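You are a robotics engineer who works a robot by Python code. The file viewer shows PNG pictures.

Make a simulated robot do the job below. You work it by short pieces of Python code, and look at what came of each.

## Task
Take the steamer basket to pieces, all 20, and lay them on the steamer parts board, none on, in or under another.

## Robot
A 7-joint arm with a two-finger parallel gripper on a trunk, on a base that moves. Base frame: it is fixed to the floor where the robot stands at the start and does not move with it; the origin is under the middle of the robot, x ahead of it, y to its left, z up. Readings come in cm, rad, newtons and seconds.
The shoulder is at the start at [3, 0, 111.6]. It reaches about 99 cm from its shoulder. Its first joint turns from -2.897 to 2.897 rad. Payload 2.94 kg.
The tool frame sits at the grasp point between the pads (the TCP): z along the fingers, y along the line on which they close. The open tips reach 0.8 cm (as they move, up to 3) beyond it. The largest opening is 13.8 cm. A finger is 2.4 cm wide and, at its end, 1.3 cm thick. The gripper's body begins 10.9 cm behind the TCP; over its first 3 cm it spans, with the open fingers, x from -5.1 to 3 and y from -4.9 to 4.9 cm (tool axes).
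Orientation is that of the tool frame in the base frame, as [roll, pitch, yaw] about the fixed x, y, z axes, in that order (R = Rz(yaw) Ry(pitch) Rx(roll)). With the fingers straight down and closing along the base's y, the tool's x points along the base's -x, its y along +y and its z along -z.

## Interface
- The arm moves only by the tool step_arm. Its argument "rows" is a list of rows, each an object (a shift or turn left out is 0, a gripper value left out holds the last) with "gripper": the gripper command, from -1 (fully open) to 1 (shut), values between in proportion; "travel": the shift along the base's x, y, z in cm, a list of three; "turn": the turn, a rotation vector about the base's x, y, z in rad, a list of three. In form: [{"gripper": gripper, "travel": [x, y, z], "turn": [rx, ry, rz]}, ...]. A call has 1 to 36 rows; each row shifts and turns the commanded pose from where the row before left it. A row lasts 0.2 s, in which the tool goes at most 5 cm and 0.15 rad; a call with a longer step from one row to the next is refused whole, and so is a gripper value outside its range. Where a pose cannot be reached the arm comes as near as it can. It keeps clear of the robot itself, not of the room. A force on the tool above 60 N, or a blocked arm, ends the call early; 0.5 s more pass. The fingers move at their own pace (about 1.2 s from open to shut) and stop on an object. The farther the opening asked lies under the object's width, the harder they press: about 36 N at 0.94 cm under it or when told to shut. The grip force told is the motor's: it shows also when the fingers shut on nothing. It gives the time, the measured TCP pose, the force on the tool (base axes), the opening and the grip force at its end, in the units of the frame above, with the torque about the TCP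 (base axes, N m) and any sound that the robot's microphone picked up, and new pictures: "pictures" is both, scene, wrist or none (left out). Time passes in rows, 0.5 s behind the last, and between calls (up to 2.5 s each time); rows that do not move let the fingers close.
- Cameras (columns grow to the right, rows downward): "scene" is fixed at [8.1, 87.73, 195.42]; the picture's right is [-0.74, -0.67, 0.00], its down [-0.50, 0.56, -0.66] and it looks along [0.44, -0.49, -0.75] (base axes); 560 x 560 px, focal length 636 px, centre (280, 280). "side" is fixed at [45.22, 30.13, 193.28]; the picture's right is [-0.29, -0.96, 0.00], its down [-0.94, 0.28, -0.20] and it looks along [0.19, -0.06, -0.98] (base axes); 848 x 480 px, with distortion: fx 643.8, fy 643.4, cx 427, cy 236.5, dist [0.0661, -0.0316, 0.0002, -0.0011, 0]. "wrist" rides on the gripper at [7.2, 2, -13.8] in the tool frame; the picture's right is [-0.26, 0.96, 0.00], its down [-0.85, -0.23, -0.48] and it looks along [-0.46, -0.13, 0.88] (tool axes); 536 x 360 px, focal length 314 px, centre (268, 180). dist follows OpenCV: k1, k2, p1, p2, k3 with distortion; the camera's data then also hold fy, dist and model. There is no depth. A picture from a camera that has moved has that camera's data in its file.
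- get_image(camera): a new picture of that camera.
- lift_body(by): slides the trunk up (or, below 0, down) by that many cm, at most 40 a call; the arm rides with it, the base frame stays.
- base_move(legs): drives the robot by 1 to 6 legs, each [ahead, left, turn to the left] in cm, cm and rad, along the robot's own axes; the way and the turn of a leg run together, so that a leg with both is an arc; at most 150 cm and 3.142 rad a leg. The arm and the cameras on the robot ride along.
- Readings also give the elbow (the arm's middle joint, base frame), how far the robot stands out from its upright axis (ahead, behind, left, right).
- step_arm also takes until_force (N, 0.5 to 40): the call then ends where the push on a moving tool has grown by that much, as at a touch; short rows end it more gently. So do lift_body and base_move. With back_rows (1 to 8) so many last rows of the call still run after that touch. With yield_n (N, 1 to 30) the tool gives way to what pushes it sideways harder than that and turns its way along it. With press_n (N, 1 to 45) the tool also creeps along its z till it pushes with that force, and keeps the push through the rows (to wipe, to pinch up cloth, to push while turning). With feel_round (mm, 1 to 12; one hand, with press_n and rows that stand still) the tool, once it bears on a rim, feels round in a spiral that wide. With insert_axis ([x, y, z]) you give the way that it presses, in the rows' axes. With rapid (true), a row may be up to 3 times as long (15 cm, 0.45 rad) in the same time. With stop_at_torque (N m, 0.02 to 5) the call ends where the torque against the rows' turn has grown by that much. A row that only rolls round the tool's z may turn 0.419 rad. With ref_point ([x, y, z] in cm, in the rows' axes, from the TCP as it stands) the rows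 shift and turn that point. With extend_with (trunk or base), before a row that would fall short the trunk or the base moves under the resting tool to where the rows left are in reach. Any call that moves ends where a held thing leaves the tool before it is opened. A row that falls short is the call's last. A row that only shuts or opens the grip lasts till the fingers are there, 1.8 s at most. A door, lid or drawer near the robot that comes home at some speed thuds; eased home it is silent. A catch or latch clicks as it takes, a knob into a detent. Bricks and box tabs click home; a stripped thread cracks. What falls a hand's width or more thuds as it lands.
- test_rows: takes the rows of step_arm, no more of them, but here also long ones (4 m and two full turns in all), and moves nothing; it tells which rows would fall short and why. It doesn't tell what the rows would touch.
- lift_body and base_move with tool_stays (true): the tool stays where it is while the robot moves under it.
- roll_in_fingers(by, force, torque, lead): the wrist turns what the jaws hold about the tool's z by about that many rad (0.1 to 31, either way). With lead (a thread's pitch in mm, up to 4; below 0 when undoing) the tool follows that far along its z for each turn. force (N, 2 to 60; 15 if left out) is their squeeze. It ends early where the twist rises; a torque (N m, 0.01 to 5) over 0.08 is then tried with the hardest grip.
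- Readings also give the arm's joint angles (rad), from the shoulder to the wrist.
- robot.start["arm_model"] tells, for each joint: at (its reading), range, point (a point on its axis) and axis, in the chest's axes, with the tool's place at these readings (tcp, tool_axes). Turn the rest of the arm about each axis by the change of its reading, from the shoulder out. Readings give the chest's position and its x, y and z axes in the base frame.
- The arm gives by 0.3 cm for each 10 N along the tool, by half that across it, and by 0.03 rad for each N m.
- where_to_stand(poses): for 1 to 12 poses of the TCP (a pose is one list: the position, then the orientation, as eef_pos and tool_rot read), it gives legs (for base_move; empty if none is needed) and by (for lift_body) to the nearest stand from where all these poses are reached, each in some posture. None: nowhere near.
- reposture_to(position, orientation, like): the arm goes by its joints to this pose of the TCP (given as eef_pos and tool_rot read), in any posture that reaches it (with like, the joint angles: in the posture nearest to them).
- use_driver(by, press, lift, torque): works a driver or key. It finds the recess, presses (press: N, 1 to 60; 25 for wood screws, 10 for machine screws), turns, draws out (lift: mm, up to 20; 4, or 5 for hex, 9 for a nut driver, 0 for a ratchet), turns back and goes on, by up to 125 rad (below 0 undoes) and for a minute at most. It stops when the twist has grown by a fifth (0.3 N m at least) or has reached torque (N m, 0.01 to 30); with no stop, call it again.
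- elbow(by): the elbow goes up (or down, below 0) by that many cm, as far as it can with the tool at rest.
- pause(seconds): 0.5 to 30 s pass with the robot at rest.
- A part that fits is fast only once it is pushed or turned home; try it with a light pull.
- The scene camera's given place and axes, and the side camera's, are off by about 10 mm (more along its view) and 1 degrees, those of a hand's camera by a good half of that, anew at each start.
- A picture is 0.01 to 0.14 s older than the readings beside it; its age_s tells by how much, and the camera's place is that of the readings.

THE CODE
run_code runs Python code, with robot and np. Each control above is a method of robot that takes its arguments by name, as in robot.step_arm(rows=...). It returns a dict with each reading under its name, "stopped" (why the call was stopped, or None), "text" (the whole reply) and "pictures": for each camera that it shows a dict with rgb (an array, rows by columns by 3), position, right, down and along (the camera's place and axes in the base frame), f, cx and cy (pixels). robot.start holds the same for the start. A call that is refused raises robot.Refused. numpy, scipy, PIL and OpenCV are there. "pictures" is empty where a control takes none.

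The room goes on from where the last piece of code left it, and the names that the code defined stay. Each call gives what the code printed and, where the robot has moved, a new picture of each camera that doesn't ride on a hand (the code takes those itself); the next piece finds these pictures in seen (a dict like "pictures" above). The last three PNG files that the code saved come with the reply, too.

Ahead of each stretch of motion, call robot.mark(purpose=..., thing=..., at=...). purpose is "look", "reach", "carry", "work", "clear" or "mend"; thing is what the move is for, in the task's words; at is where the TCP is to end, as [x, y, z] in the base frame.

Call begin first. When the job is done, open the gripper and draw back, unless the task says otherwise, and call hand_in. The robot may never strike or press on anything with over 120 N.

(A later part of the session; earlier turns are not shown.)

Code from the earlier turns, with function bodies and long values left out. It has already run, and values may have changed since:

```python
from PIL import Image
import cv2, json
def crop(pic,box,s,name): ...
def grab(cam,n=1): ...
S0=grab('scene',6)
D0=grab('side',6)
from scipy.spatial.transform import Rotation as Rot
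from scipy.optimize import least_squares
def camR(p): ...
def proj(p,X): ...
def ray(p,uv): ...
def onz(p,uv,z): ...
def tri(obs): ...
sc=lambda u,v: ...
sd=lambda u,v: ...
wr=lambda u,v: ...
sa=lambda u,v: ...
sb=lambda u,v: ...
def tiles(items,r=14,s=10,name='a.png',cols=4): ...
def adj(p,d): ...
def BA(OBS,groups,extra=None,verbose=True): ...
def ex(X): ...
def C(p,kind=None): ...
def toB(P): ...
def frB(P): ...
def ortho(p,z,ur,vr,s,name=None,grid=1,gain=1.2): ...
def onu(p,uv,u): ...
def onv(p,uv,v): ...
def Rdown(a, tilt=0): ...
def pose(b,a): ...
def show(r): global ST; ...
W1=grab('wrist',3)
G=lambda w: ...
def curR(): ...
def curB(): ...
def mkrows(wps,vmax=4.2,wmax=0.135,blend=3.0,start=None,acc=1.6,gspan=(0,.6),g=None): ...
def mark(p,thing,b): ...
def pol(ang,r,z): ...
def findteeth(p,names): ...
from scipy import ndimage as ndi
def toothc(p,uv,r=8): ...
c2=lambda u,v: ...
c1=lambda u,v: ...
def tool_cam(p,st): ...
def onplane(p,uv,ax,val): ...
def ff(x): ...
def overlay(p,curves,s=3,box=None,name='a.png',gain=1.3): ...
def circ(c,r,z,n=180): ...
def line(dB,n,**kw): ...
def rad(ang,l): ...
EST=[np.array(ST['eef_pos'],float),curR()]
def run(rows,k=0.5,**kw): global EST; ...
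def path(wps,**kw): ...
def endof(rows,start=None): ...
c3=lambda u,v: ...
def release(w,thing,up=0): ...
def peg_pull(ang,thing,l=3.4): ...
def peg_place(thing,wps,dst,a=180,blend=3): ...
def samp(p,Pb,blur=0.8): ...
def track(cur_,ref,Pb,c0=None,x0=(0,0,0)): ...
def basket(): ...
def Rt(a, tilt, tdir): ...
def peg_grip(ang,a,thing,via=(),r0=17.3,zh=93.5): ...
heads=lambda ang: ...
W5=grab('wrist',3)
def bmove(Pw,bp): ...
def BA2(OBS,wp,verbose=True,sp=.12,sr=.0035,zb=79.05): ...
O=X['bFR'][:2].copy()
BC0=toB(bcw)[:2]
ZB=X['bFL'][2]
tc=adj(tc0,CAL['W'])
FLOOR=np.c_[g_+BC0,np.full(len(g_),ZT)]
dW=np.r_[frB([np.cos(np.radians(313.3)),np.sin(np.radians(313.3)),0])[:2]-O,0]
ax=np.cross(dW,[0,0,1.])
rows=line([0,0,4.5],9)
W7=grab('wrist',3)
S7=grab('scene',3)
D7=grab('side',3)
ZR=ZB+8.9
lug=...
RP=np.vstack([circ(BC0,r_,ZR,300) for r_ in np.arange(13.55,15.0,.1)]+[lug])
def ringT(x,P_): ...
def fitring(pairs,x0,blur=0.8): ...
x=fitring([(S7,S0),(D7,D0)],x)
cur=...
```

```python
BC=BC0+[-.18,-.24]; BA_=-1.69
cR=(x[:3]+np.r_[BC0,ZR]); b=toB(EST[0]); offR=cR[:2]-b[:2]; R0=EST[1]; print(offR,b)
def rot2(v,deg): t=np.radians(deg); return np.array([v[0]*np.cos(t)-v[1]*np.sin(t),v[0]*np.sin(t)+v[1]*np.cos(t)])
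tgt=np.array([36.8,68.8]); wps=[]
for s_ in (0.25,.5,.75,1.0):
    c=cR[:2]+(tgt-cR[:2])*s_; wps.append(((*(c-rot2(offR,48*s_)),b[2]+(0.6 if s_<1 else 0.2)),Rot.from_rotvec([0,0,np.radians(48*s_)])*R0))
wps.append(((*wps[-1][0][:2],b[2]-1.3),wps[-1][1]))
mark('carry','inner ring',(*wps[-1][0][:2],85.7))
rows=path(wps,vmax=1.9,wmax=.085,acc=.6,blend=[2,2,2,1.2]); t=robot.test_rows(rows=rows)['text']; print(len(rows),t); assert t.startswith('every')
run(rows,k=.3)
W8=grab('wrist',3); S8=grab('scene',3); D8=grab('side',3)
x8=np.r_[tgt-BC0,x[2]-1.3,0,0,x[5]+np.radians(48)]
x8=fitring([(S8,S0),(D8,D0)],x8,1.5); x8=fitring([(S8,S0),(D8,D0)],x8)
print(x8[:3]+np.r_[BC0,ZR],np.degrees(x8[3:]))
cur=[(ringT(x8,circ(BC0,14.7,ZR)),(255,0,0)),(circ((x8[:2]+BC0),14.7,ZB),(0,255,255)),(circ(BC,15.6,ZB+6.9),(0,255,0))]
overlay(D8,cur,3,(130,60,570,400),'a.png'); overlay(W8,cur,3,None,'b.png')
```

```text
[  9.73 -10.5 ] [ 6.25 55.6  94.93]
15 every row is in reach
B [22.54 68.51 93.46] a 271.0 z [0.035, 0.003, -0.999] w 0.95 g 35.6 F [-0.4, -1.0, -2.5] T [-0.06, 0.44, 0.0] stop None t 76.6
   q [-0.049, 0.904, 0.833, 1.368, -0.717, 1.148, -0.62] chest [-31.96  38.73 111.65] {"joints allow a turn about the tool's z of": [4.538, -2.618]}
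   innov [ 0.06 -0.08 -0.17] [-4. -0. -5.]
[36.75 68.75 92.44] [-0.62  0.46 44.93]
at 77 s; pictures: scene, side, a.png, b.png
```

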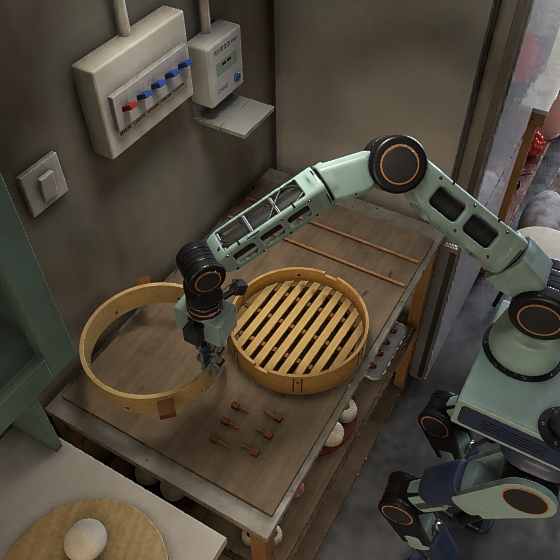

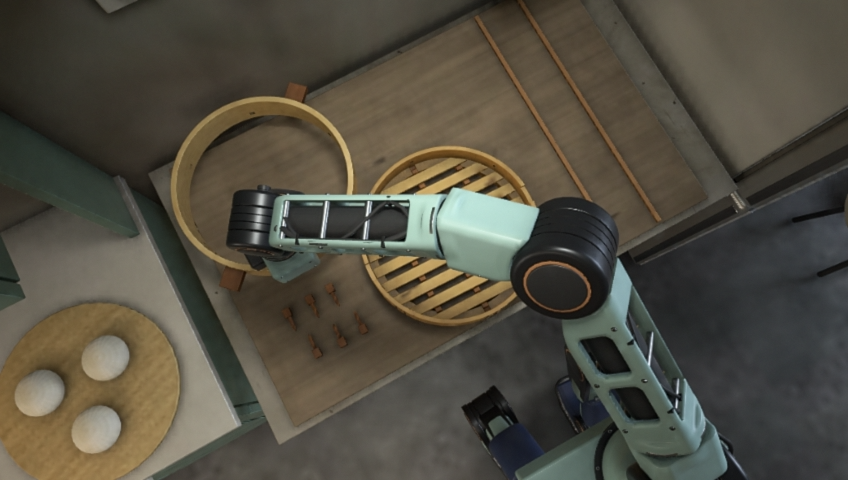

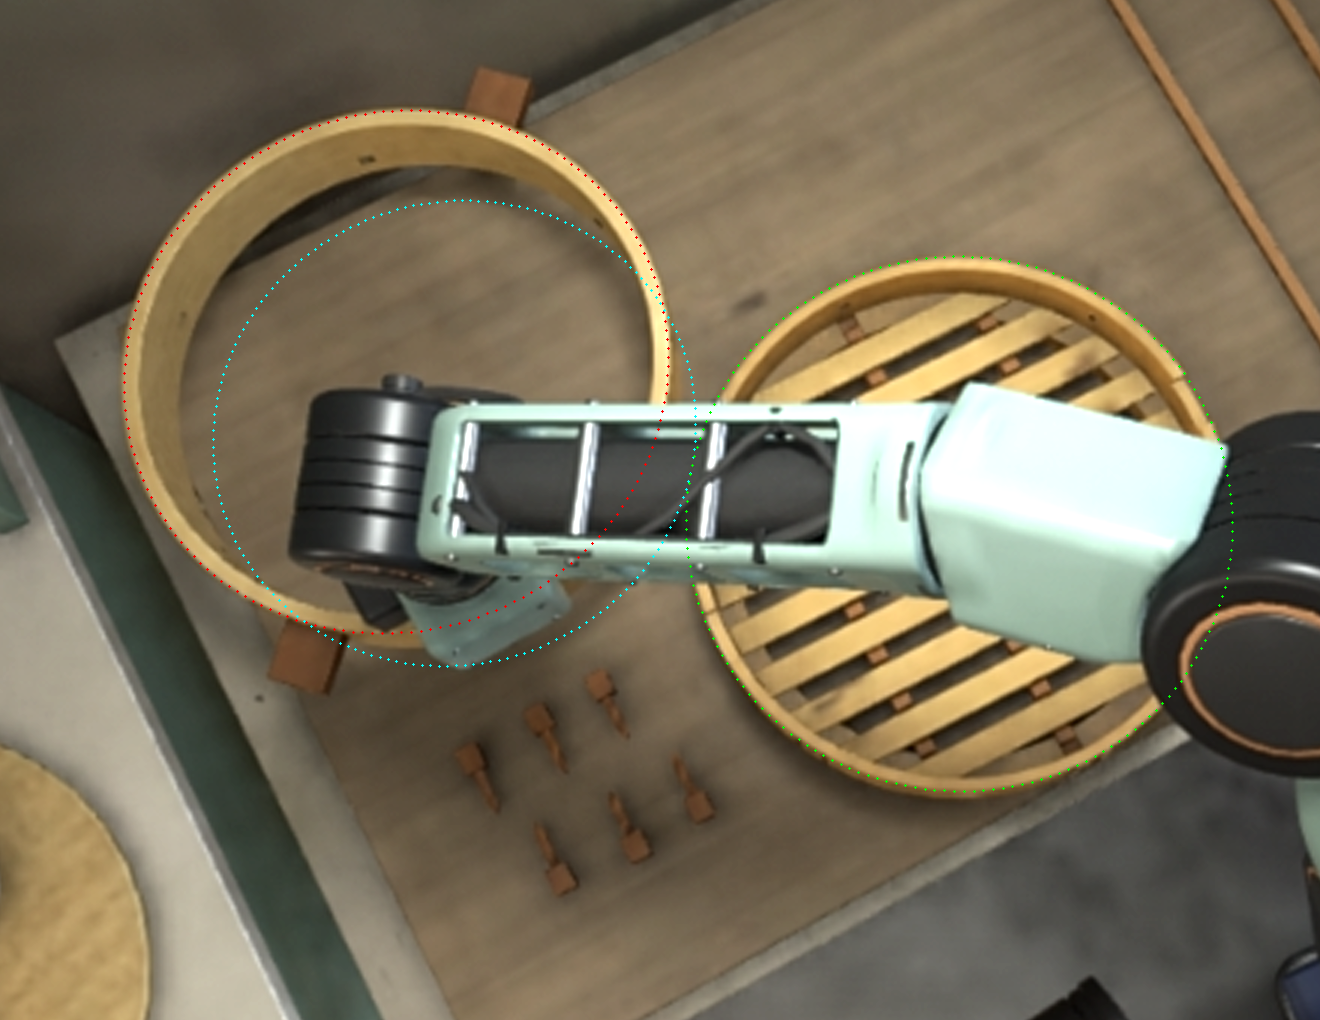

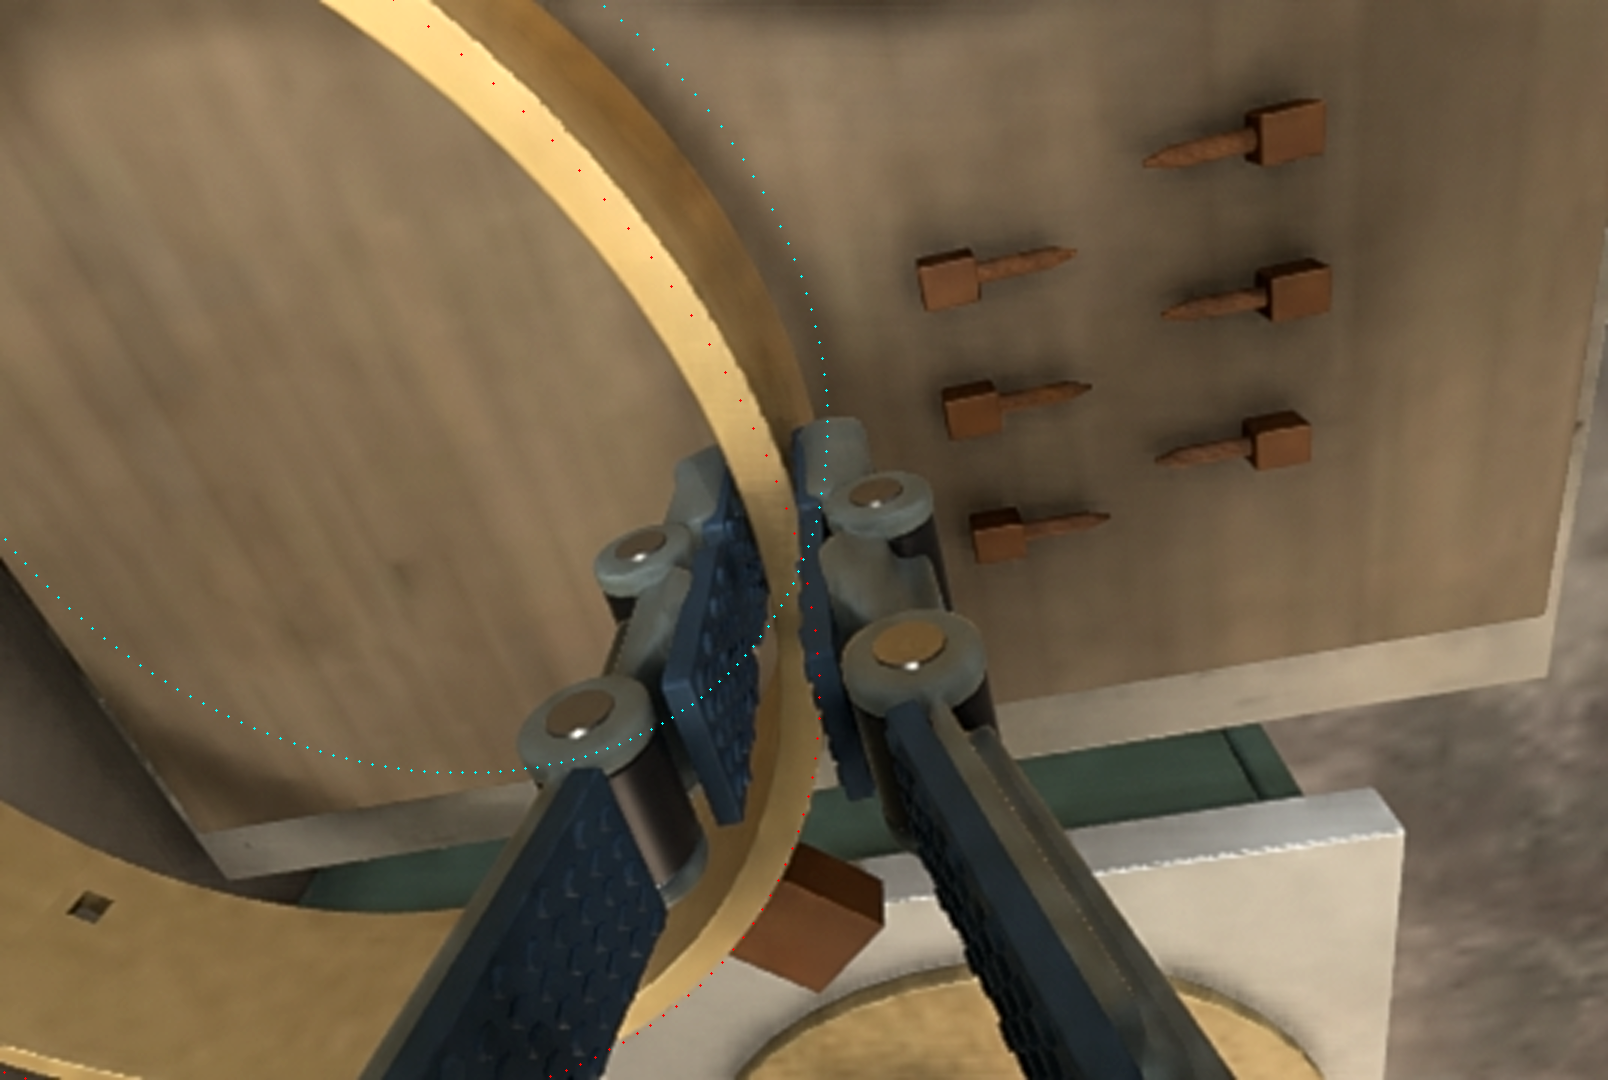

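```python
rows=line([0,0,-7.0],14)+line([0,0,-1.6],10)
run(rows,until_force=3.5)
W8=grab('wrist',3); S8=grab('scene',3); D8=grab('side',3)
x9=x8+[0,0,-7.9,0,0,0]
x9=fitring([(S8,S0),(D8,D0)],x9,1.5); x9=fitring([(S8,S0),(D8,D0)],x9)
print(x9[:3]+np.r_[BC0,ZR],np.degrees(x9[3:]))
crop(S8,(70,250,390,480),4,'a.png'); crop(W8,(0,0,536,360),2.5,'b.png')
```

```text
B [22.46 68.57 86.02] a 271.0 z [0.038, 0.005, -0.999] w 0.95 g 35.7 F [-0.5, -0.2, -0.8] T [-0.08, 0.31, 0.0] stop stopped in row 20: the force on the tool changed by as much as was asked; the commanded pose now lies on the row's line, as far along as the tool got t 81.1
   q [-0.08, 0.998, 0.756, 1.408, -0.775, 1.009, -0.578] chest [-31.97  38.73 111.65] {"joints allow a turn about the tool's z of": [4.712, -2.618], 'stopped in row 20': "the force on the tool changed by as much as was asked; the commanded pose now lies on the row's line, as far along as the tool got"}
   innov [-0.04  0.    1.04] [-1. -4. -4.]
[36.79 68.75 84.78] [-0.48 -0.35 45.13]
at 81 s; pictures: scene, side, a.png, b.png
```

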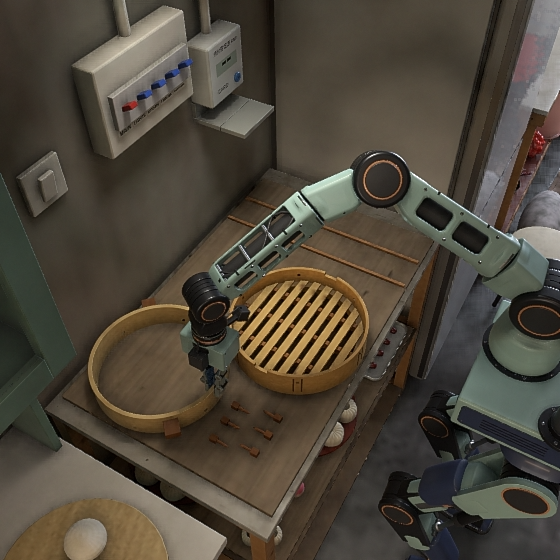

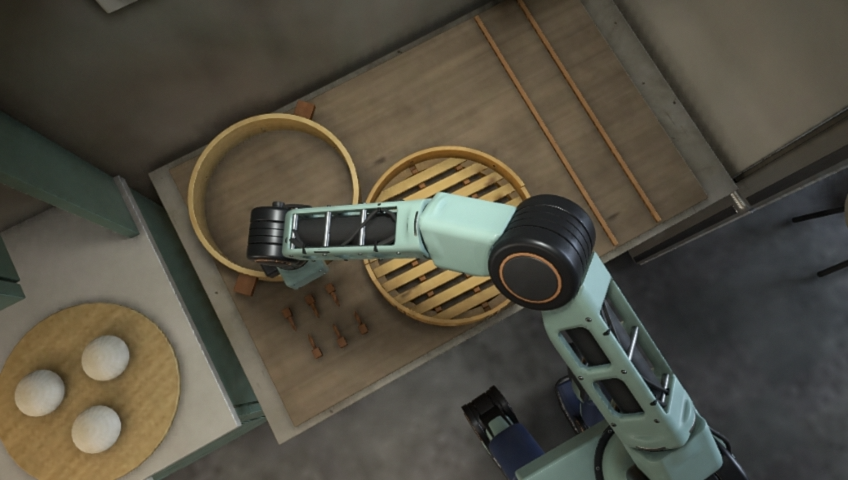

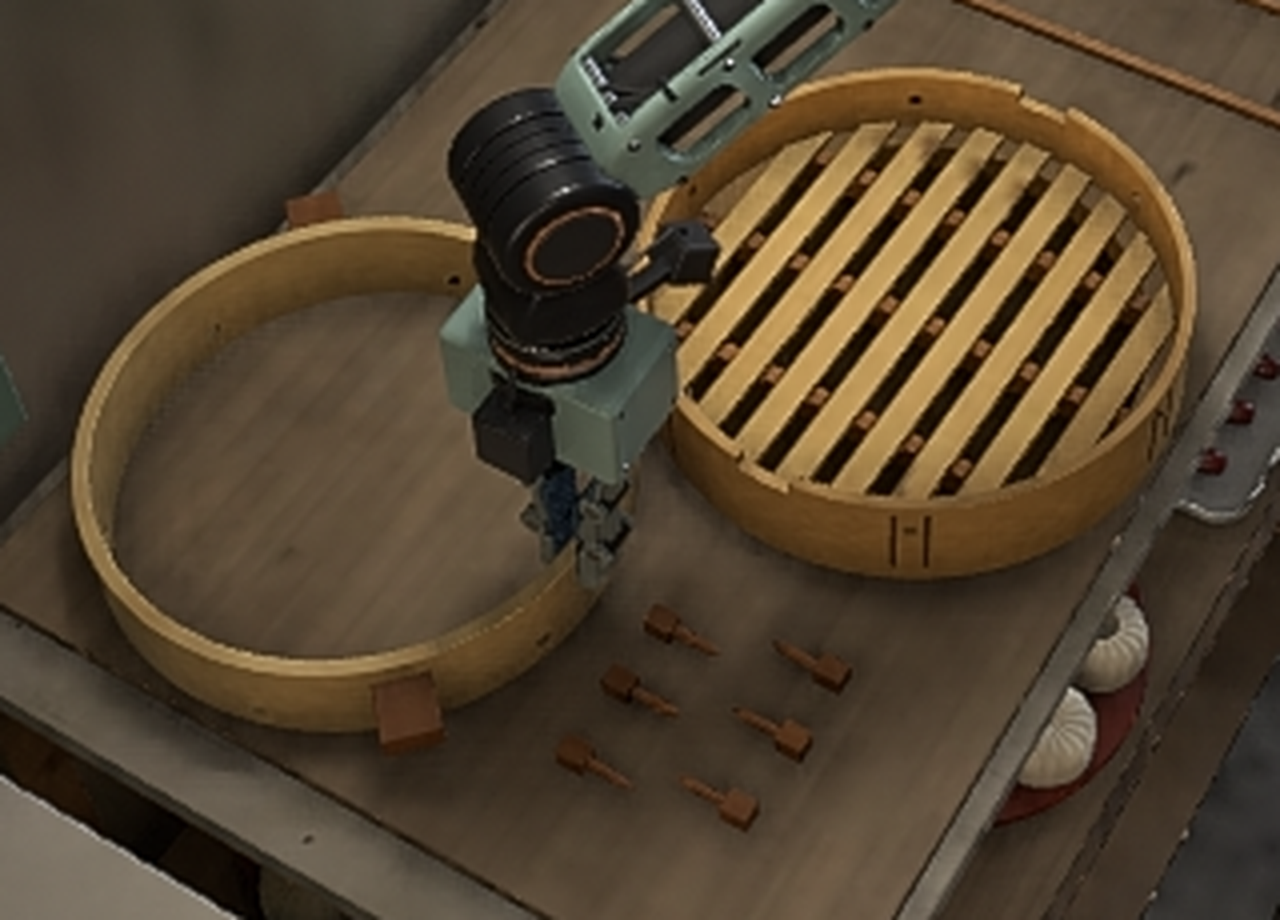

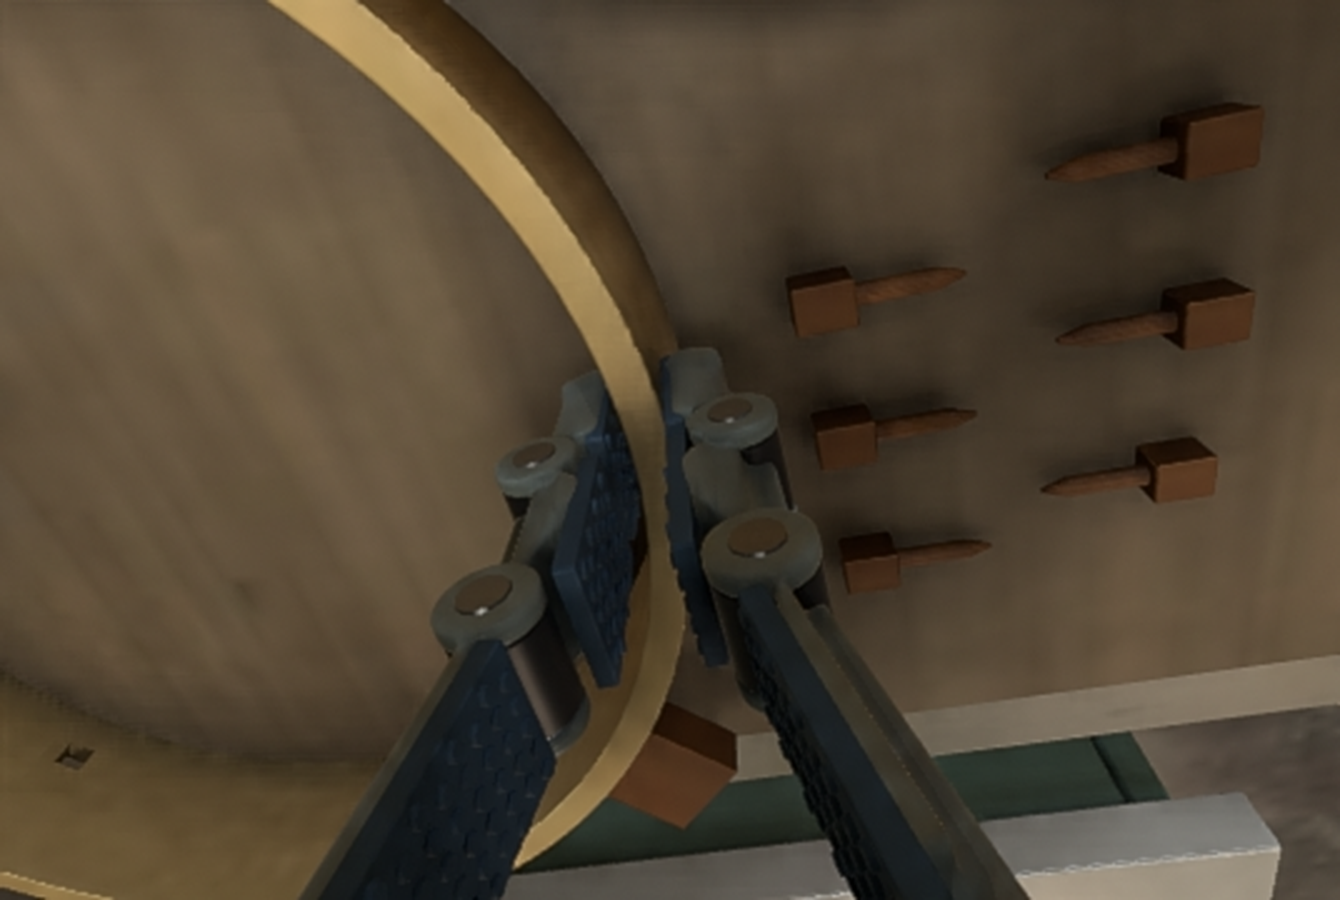

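```python
def toolface(p,xp,yr,zr,s=120,gain=2.0):
    ys=np.arange(yr[0],yr[1],1/s)+.5/s; zs=np.arange(zr[0],zr[1],1/s)+.5/s
    yy,zz=np.meshgrid(ys,zs); uv=(proj(tc,np.stack([np.full(yy.size,xp),yy.ravel(),zz.ravel()],1))-.5).astype(np.float32).reshape(*yy.shape,2)
    im=np.clip(cv2.remap(p['rgb'],uv[...,0],uv[...,1],cv2.INTER_CUBIC)*float(gain),0,255).astype(np.uint8)
    for y in np.arange(np.ceil(yr[0]*2)/2,yr[1],.5):
        for z in np.arange(np.ceil(zr[0]*2)/2,zr[1],.5): cv2.circle(im,(int((y-yr[0])*s),int((z-zr[0])*s)),1,(255,0,0),-1)
        if y==int(y): cv2.putText(im,'%g'%y,(int((y-yr[0])*s)-5,12),0,.45,(255,255,0),1)
    for z in np.arange(np.ceil(zr[0]),zr[1]): cv2.putText(im,'%g'%z,(2,int((z-zr[0])*s)+4),0,.45,(255,255,0),1)
    return im
Image.fromarray(toolface(W5,1.2,(-4.5,4.5),(-5,4),gain=1.5)).save('a.png')
Image.fromarray(np.hstack([toolface(W1,1.2,(-10,-6),(-4,2),gain=2.2),toolface(W1,1.2,(6,10),(-4,2),gain=1.5)])).save('b.png')
ortho(C(W5),81.9,(3,16),(40,56),80,'c.png',1);
```

```text
at 81 s; pictures: a.png, b.png, c.png
```

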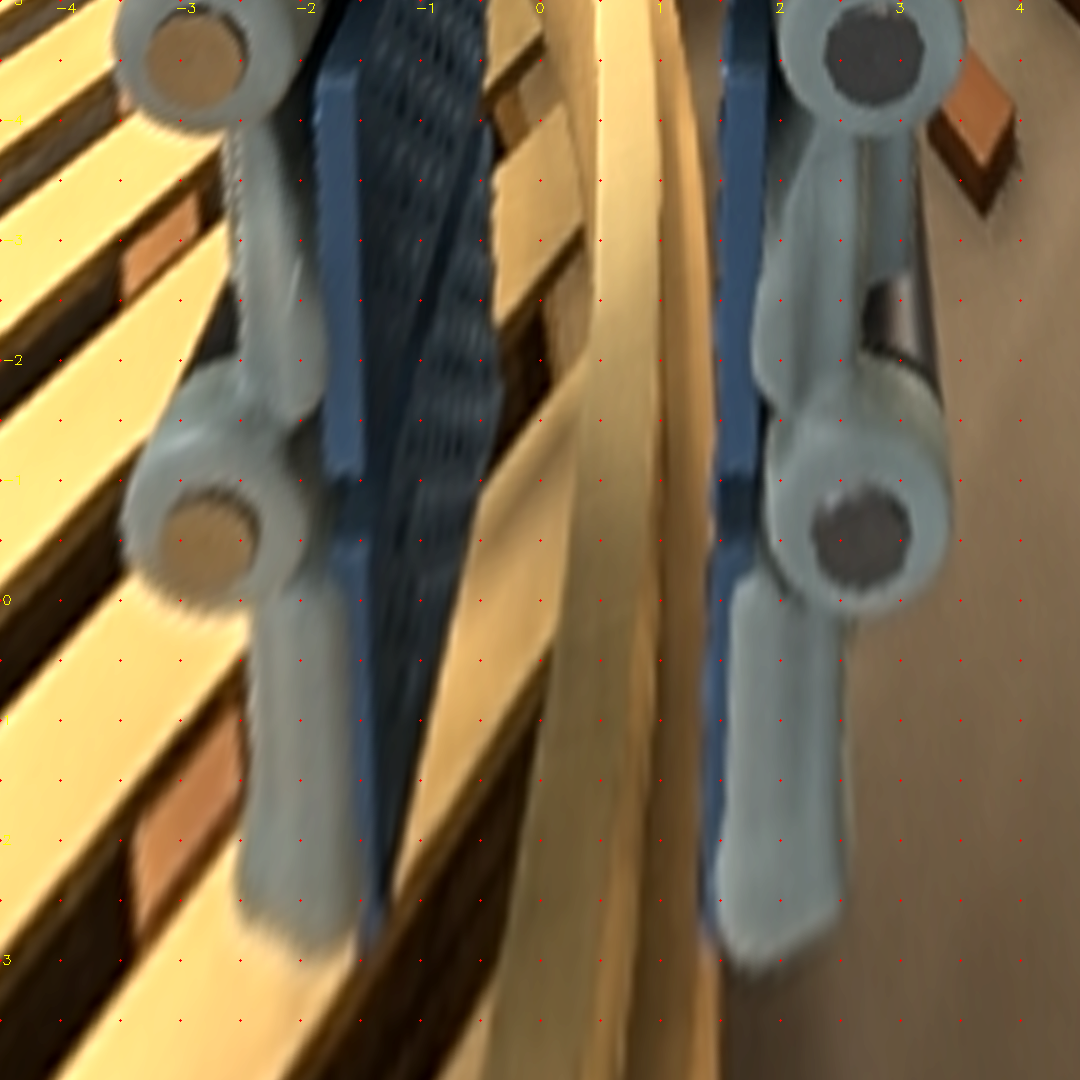

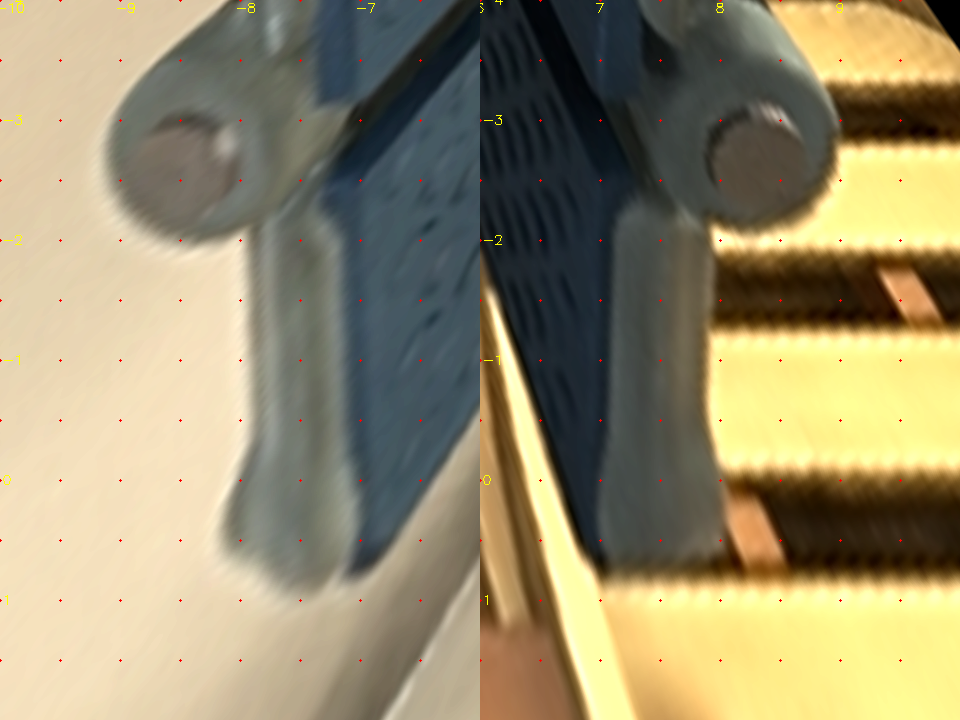

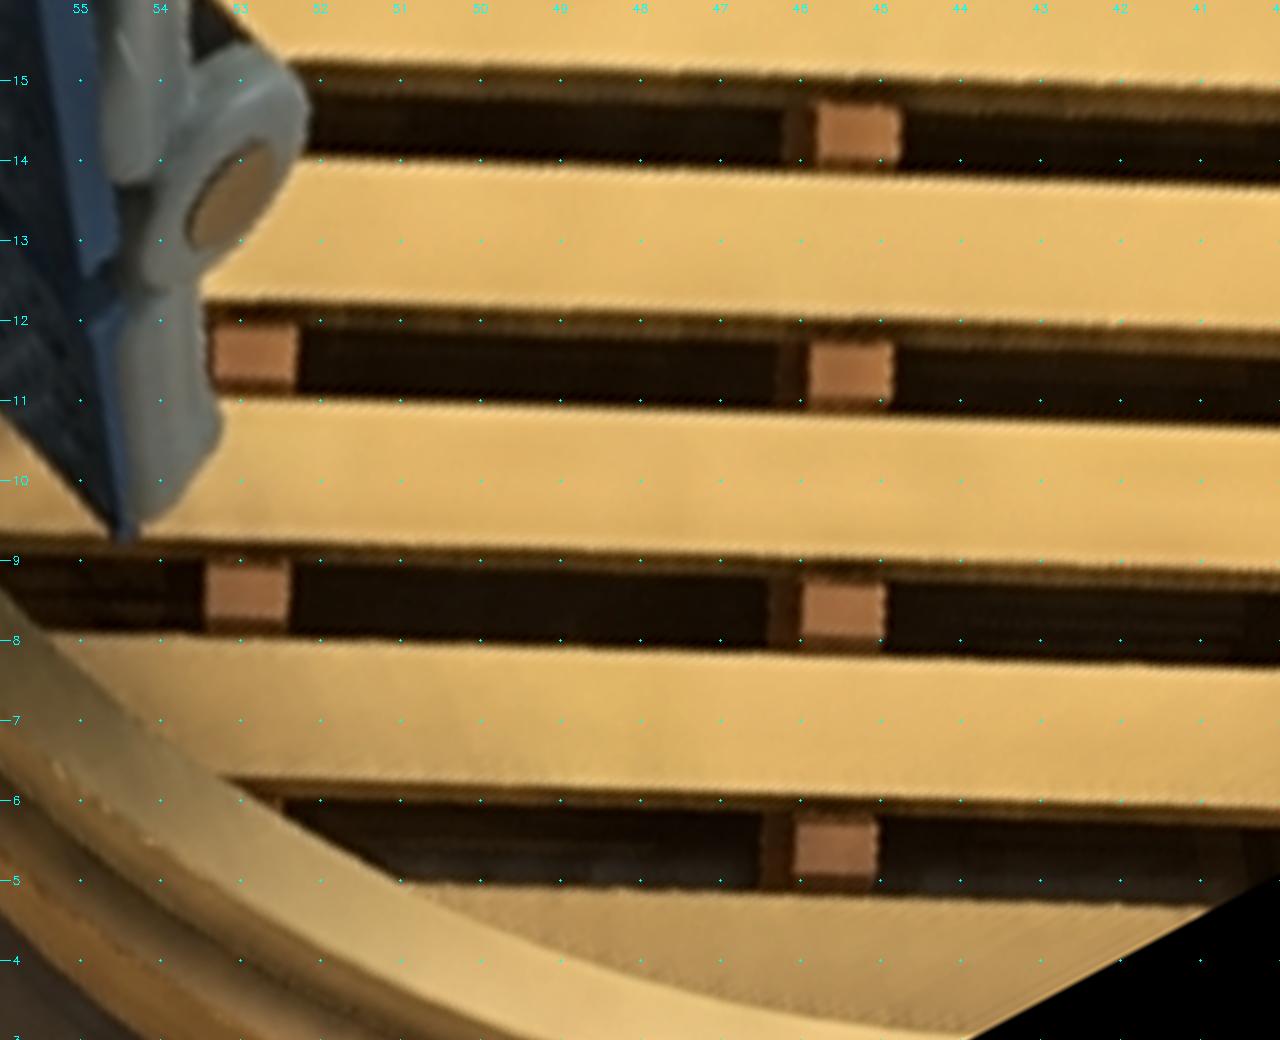

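```python
def bk_(du,dv,z): return np.r_[BC+rot2([du,dv],BA_),z]
b=toB(EST[0]); AS=270+BA_-0.09
mark('clear','inner ring',(b[0],b[1],91.5))
mark('reach','middle slat',bk_(0,-2.3,84.3))
rows=[{'gripper':G(2.6)}]+path([((b[0],b[1],92),AS),(bk_(0,-2.3,92),AS),(bk_(0,-2.3,85.8),AS)],blend=[3,4],g=G(2.0),gspan=(.3,1))
t=robot.test_rows(rows=rows)['text']; print(len(rows),t); assert t.startswith('every')
run(rows)
W9=grab('wrist',4); crop(W9,(0,0,536,360),2.5,'a.png')
def toolplan(p,z,xr,yr,s=100,gain=1.5,cam=None,grid=True):
    cam=cam or tc
    ys=np.arange(yr[0],yr[1],1/s)+.5/s; xs=np.arange(xr[1],xr[0],-1/s)-.5/s
    yy,xx=np.meshgrid(ys,xs); uv=(proj(cam,np.stack([xx.ravel(),yy.ravel(),np.full(yy.size,z)],1))-.5).astype(np.float32).reshape(*yy.shape,2)
    im=np.clip(cv2.remap(p['rgb'],uv[...,0],uv[...,1],cv2.INTER_CUBIC)*float(gain),0,255).astype(np.uint8)
    if grid:
      for y in np.arange(np.ceil(yr[0]*2)/2,yr[1],.5):
        for x in np.arange(np.ceil(xr[0]),xr[1],1): cv2.circle(im,(int((y-yr[0])*s),int((xr[1]-x)*s)),1,(255,0,0),-1)
        if y==int(y): cv2.putText(im,'%g'%y,(int((y-yr[0])*s)-5,12),0,.45,(0,255,255),1)
      for x in np.arange(np.ceil(xr[0]),xr[1]): cv2.putText(im,'%g'%x,(2,int((xr[1]-x)*s)+4),0,.45,(0,255,255),1)
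    return im
Image.fromarray(toolplan(W9,85.8-81.7,(-3,9),(-7,7),90)).save('b.png')
```

```text
12 every row is in reach
B [15.54 42.83 85.7 ] a 268.3 z [-0.007, 0.003, -1.0] w 1.99 g 0.1 F [0.1, -0.3, -0.5] T [-0.02, 0.01, 0.03] stop None t 84.1
   q [0.522, 0.737, 0.771, 1.963, -0.74, 0.757, -0.852] chest [-31.99  38.72 111.64] {"joints allow a turn about the tool's z of": [5.411, -2.443]}
   innov [-0.26 -0.13 -0.1 ] [3. 7. 2.]
at 84 s; pictures: scene, side, a.png, b.png
```

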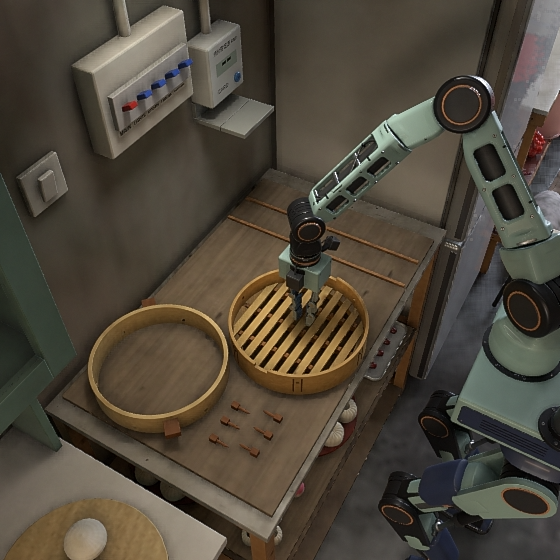

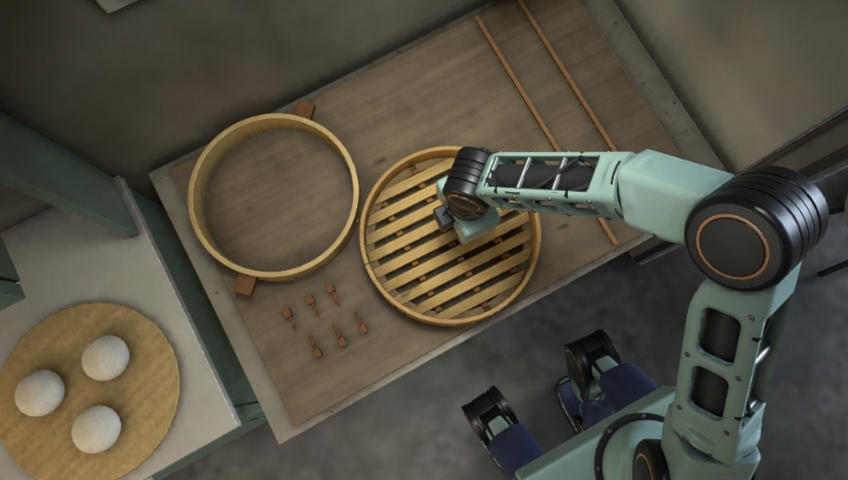

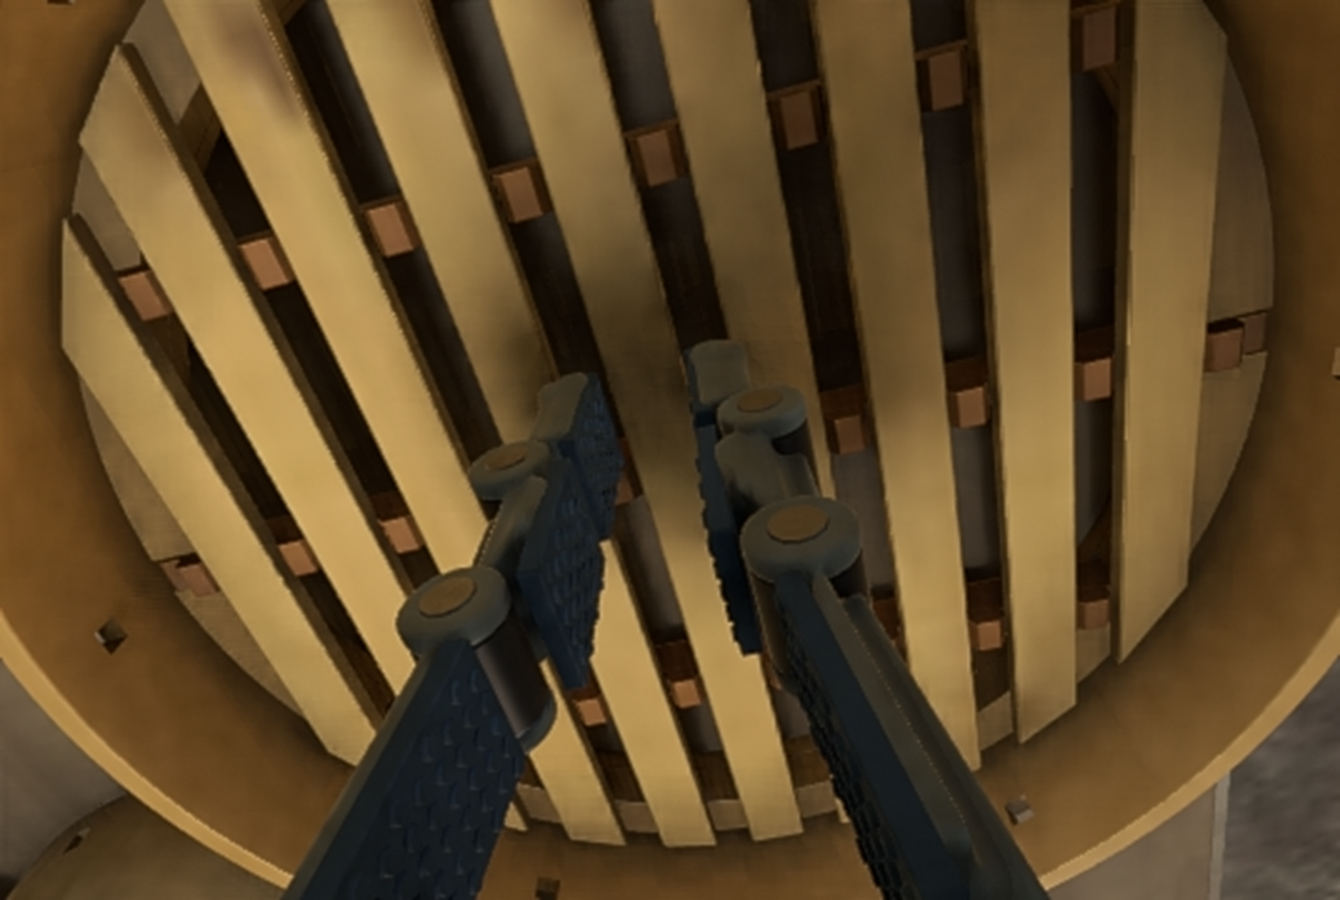

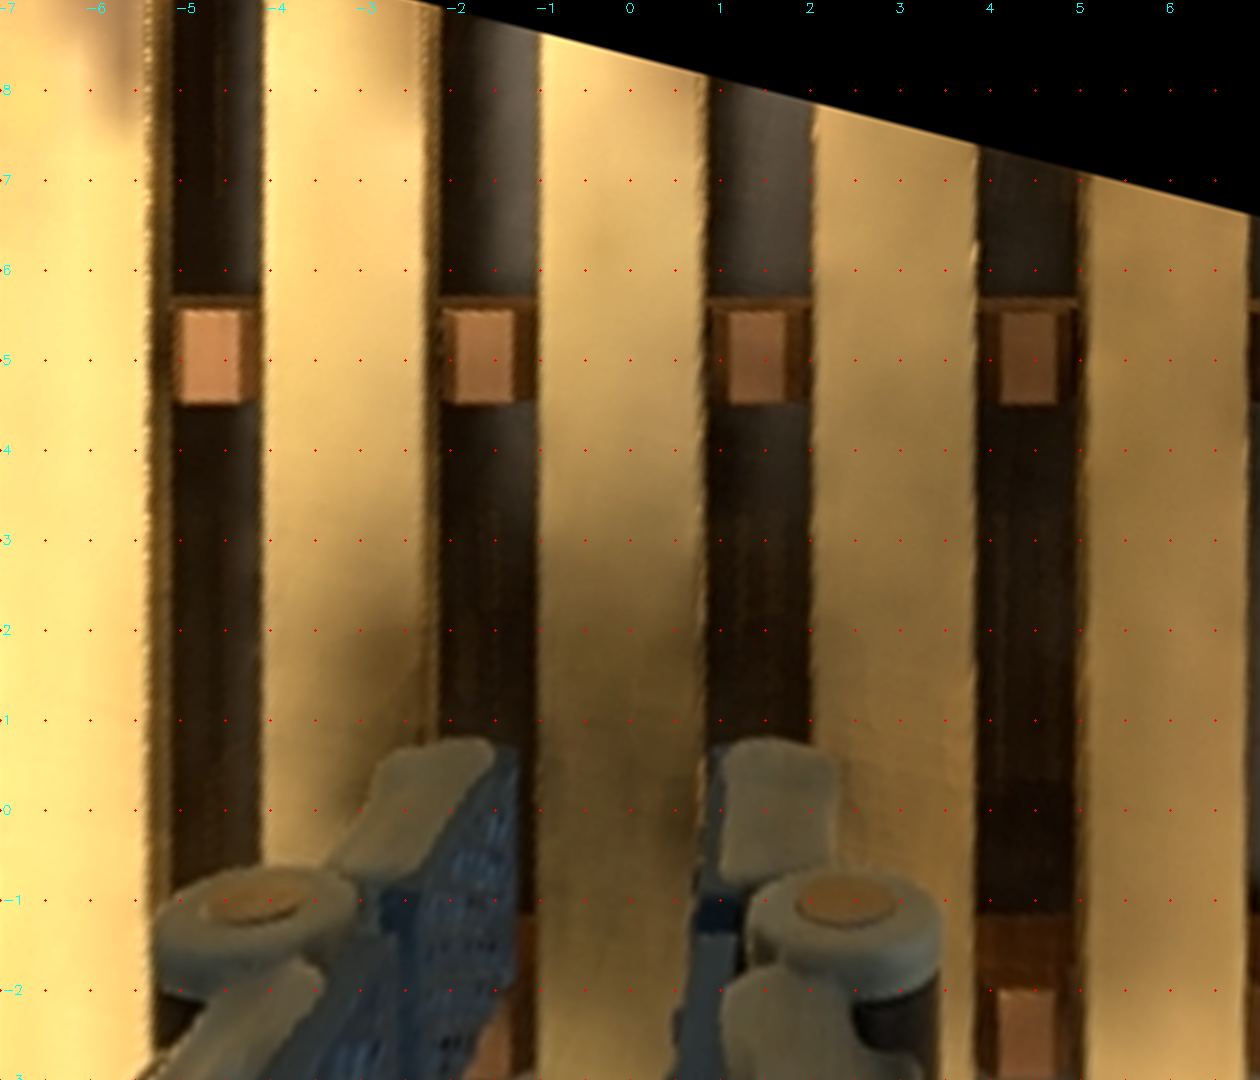

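```python
def slat_edges(p,k,z,dvs,du0=0,w=0.9,rng=.45):
    """u-offsets (basket axes) of the two top edges of slat k, at each dv"""
    out=[]
    for dv in dvs:
        row=[]
        for sg in(-1,1):
            us=3*k+du0+sg*np.arange(w-rng,w+rng,.01)
            prof=np.mean([samp(p,np.array([bk_(u,dv+e,z) for u in us]),0.5) for e in np.linspace(-.4,.4,5)],0)
            g=-np.gradient(ndi.gaussian_filter1d(np.log(prof+8),2)); 
            # first strong drop going outward
            pk=[i for i in range(3,len(g)-3) if g[i]>=g[i-1] and g[i]>g[i+1] and g[i]>0.45*g.max()]
            row.append(us[pk[0]] if pk else np.nan)
        out.append(row)
    return np.array(out)
def tob(b): return rot2(np.array(b[:2])-BC,-BA_)
print('tcp',tob(curB()))
for z in (81.7,81.9):
    E=np.array([np.nanmedian(slat_edges(W9,k,z,[-4,-5,-6,-9.2]),0) for k in range(-3,4)])
    print(z,E.T,'w',(E[:,1]-E[:,0]),'pitch',np.polyfit(range(-3,4),E.mean(1),1).round(3).tolist())
print(slat_edges(W9,0,81.85,[-4,-5,-6,-9.2,-10,3,4,5,6,10,11]).T)
```

```text
tcp [-0.25 -2.43]
81.7 [[-10.13  -7.13  -4.13  -1.14   1.88   4.98   8.  ]
 [ -8.34  -5.33  -2.27   0.74   3.77   6.82   9.86]] w [1.79 1.79 1.85 1.88 1.89 1.84 1.86] pitch [3.028, -0.172]
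81.9 [[-10.04  -7.08  -4.11  -1.15   1.84   4.9    7.88]
 [ -8.27  -5.3   -2.28   0.7    3.7    6.72   9.72]] w [1.76 1.77 1.83 1.85 1.86 1.82 1.84] pitch [2.994, -0.198]
[[-1.14 -1.15 -1.14 -1.16 -1.16 -0.56 -0.57 -0.56 -0.6  -1.08 -1.07]
 [ 0.72  0.73  0.71  0.68  0.68  0.72  0.73  0.78  0.79  0.78  0.8 ]]
at 84 s; pictures: none, as the robot has not moved
```

```python
ZS=81.87
mark('reach','middle slat',bk_(0,-2.3,84.2))
rows=line([0.06,0,-0.55],2)+line([0,0,-0.96],8)
run(rows,until_force=4)
W10=grab('wrist',3); crop(W10,(170,90,350,230),7,'a.png')
im=np.array(Image.open('a.png')).astype(float); Image.fromarray(np.clip(im*1.8,0,255).astype(np.uint8)).save('a.png')
Image.fromarray(toolplan(W10,curB()[2]-ZS,(-3,9),(-7,7),90,gain=1.8)).save('b.png')
```

```text
B [15.68 42.82 84.65] a 268.3 z [-0.007, 0.001, -1.0] w 1.99 g 0.0 F [-1.0, 0.8, 0.1] T [-0.01, -0.02, 0.01] stop stopped in row 9: the force on the tool changed by as much as was asked; the commanded pose now lies on the row's line, as far along as the tool got t 86.4
   q [0.504, 0.754, 0.75, 1.963, -0.757, 0.738, -0.836] chest [-32.04  38.81 111.61] {"joints allow a turn about the tool's z of": [5.411, -2.443], 'stopped in row 9': "the force on the tool changed by as much as was asked; the commanded pose now lies on the row's line, as far along as the tool got"}
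   innov [-0.05 -0.07  0.41] [-1.  3.  1.]
at 86 s; pictures: scene, side, a.png, b.png
```

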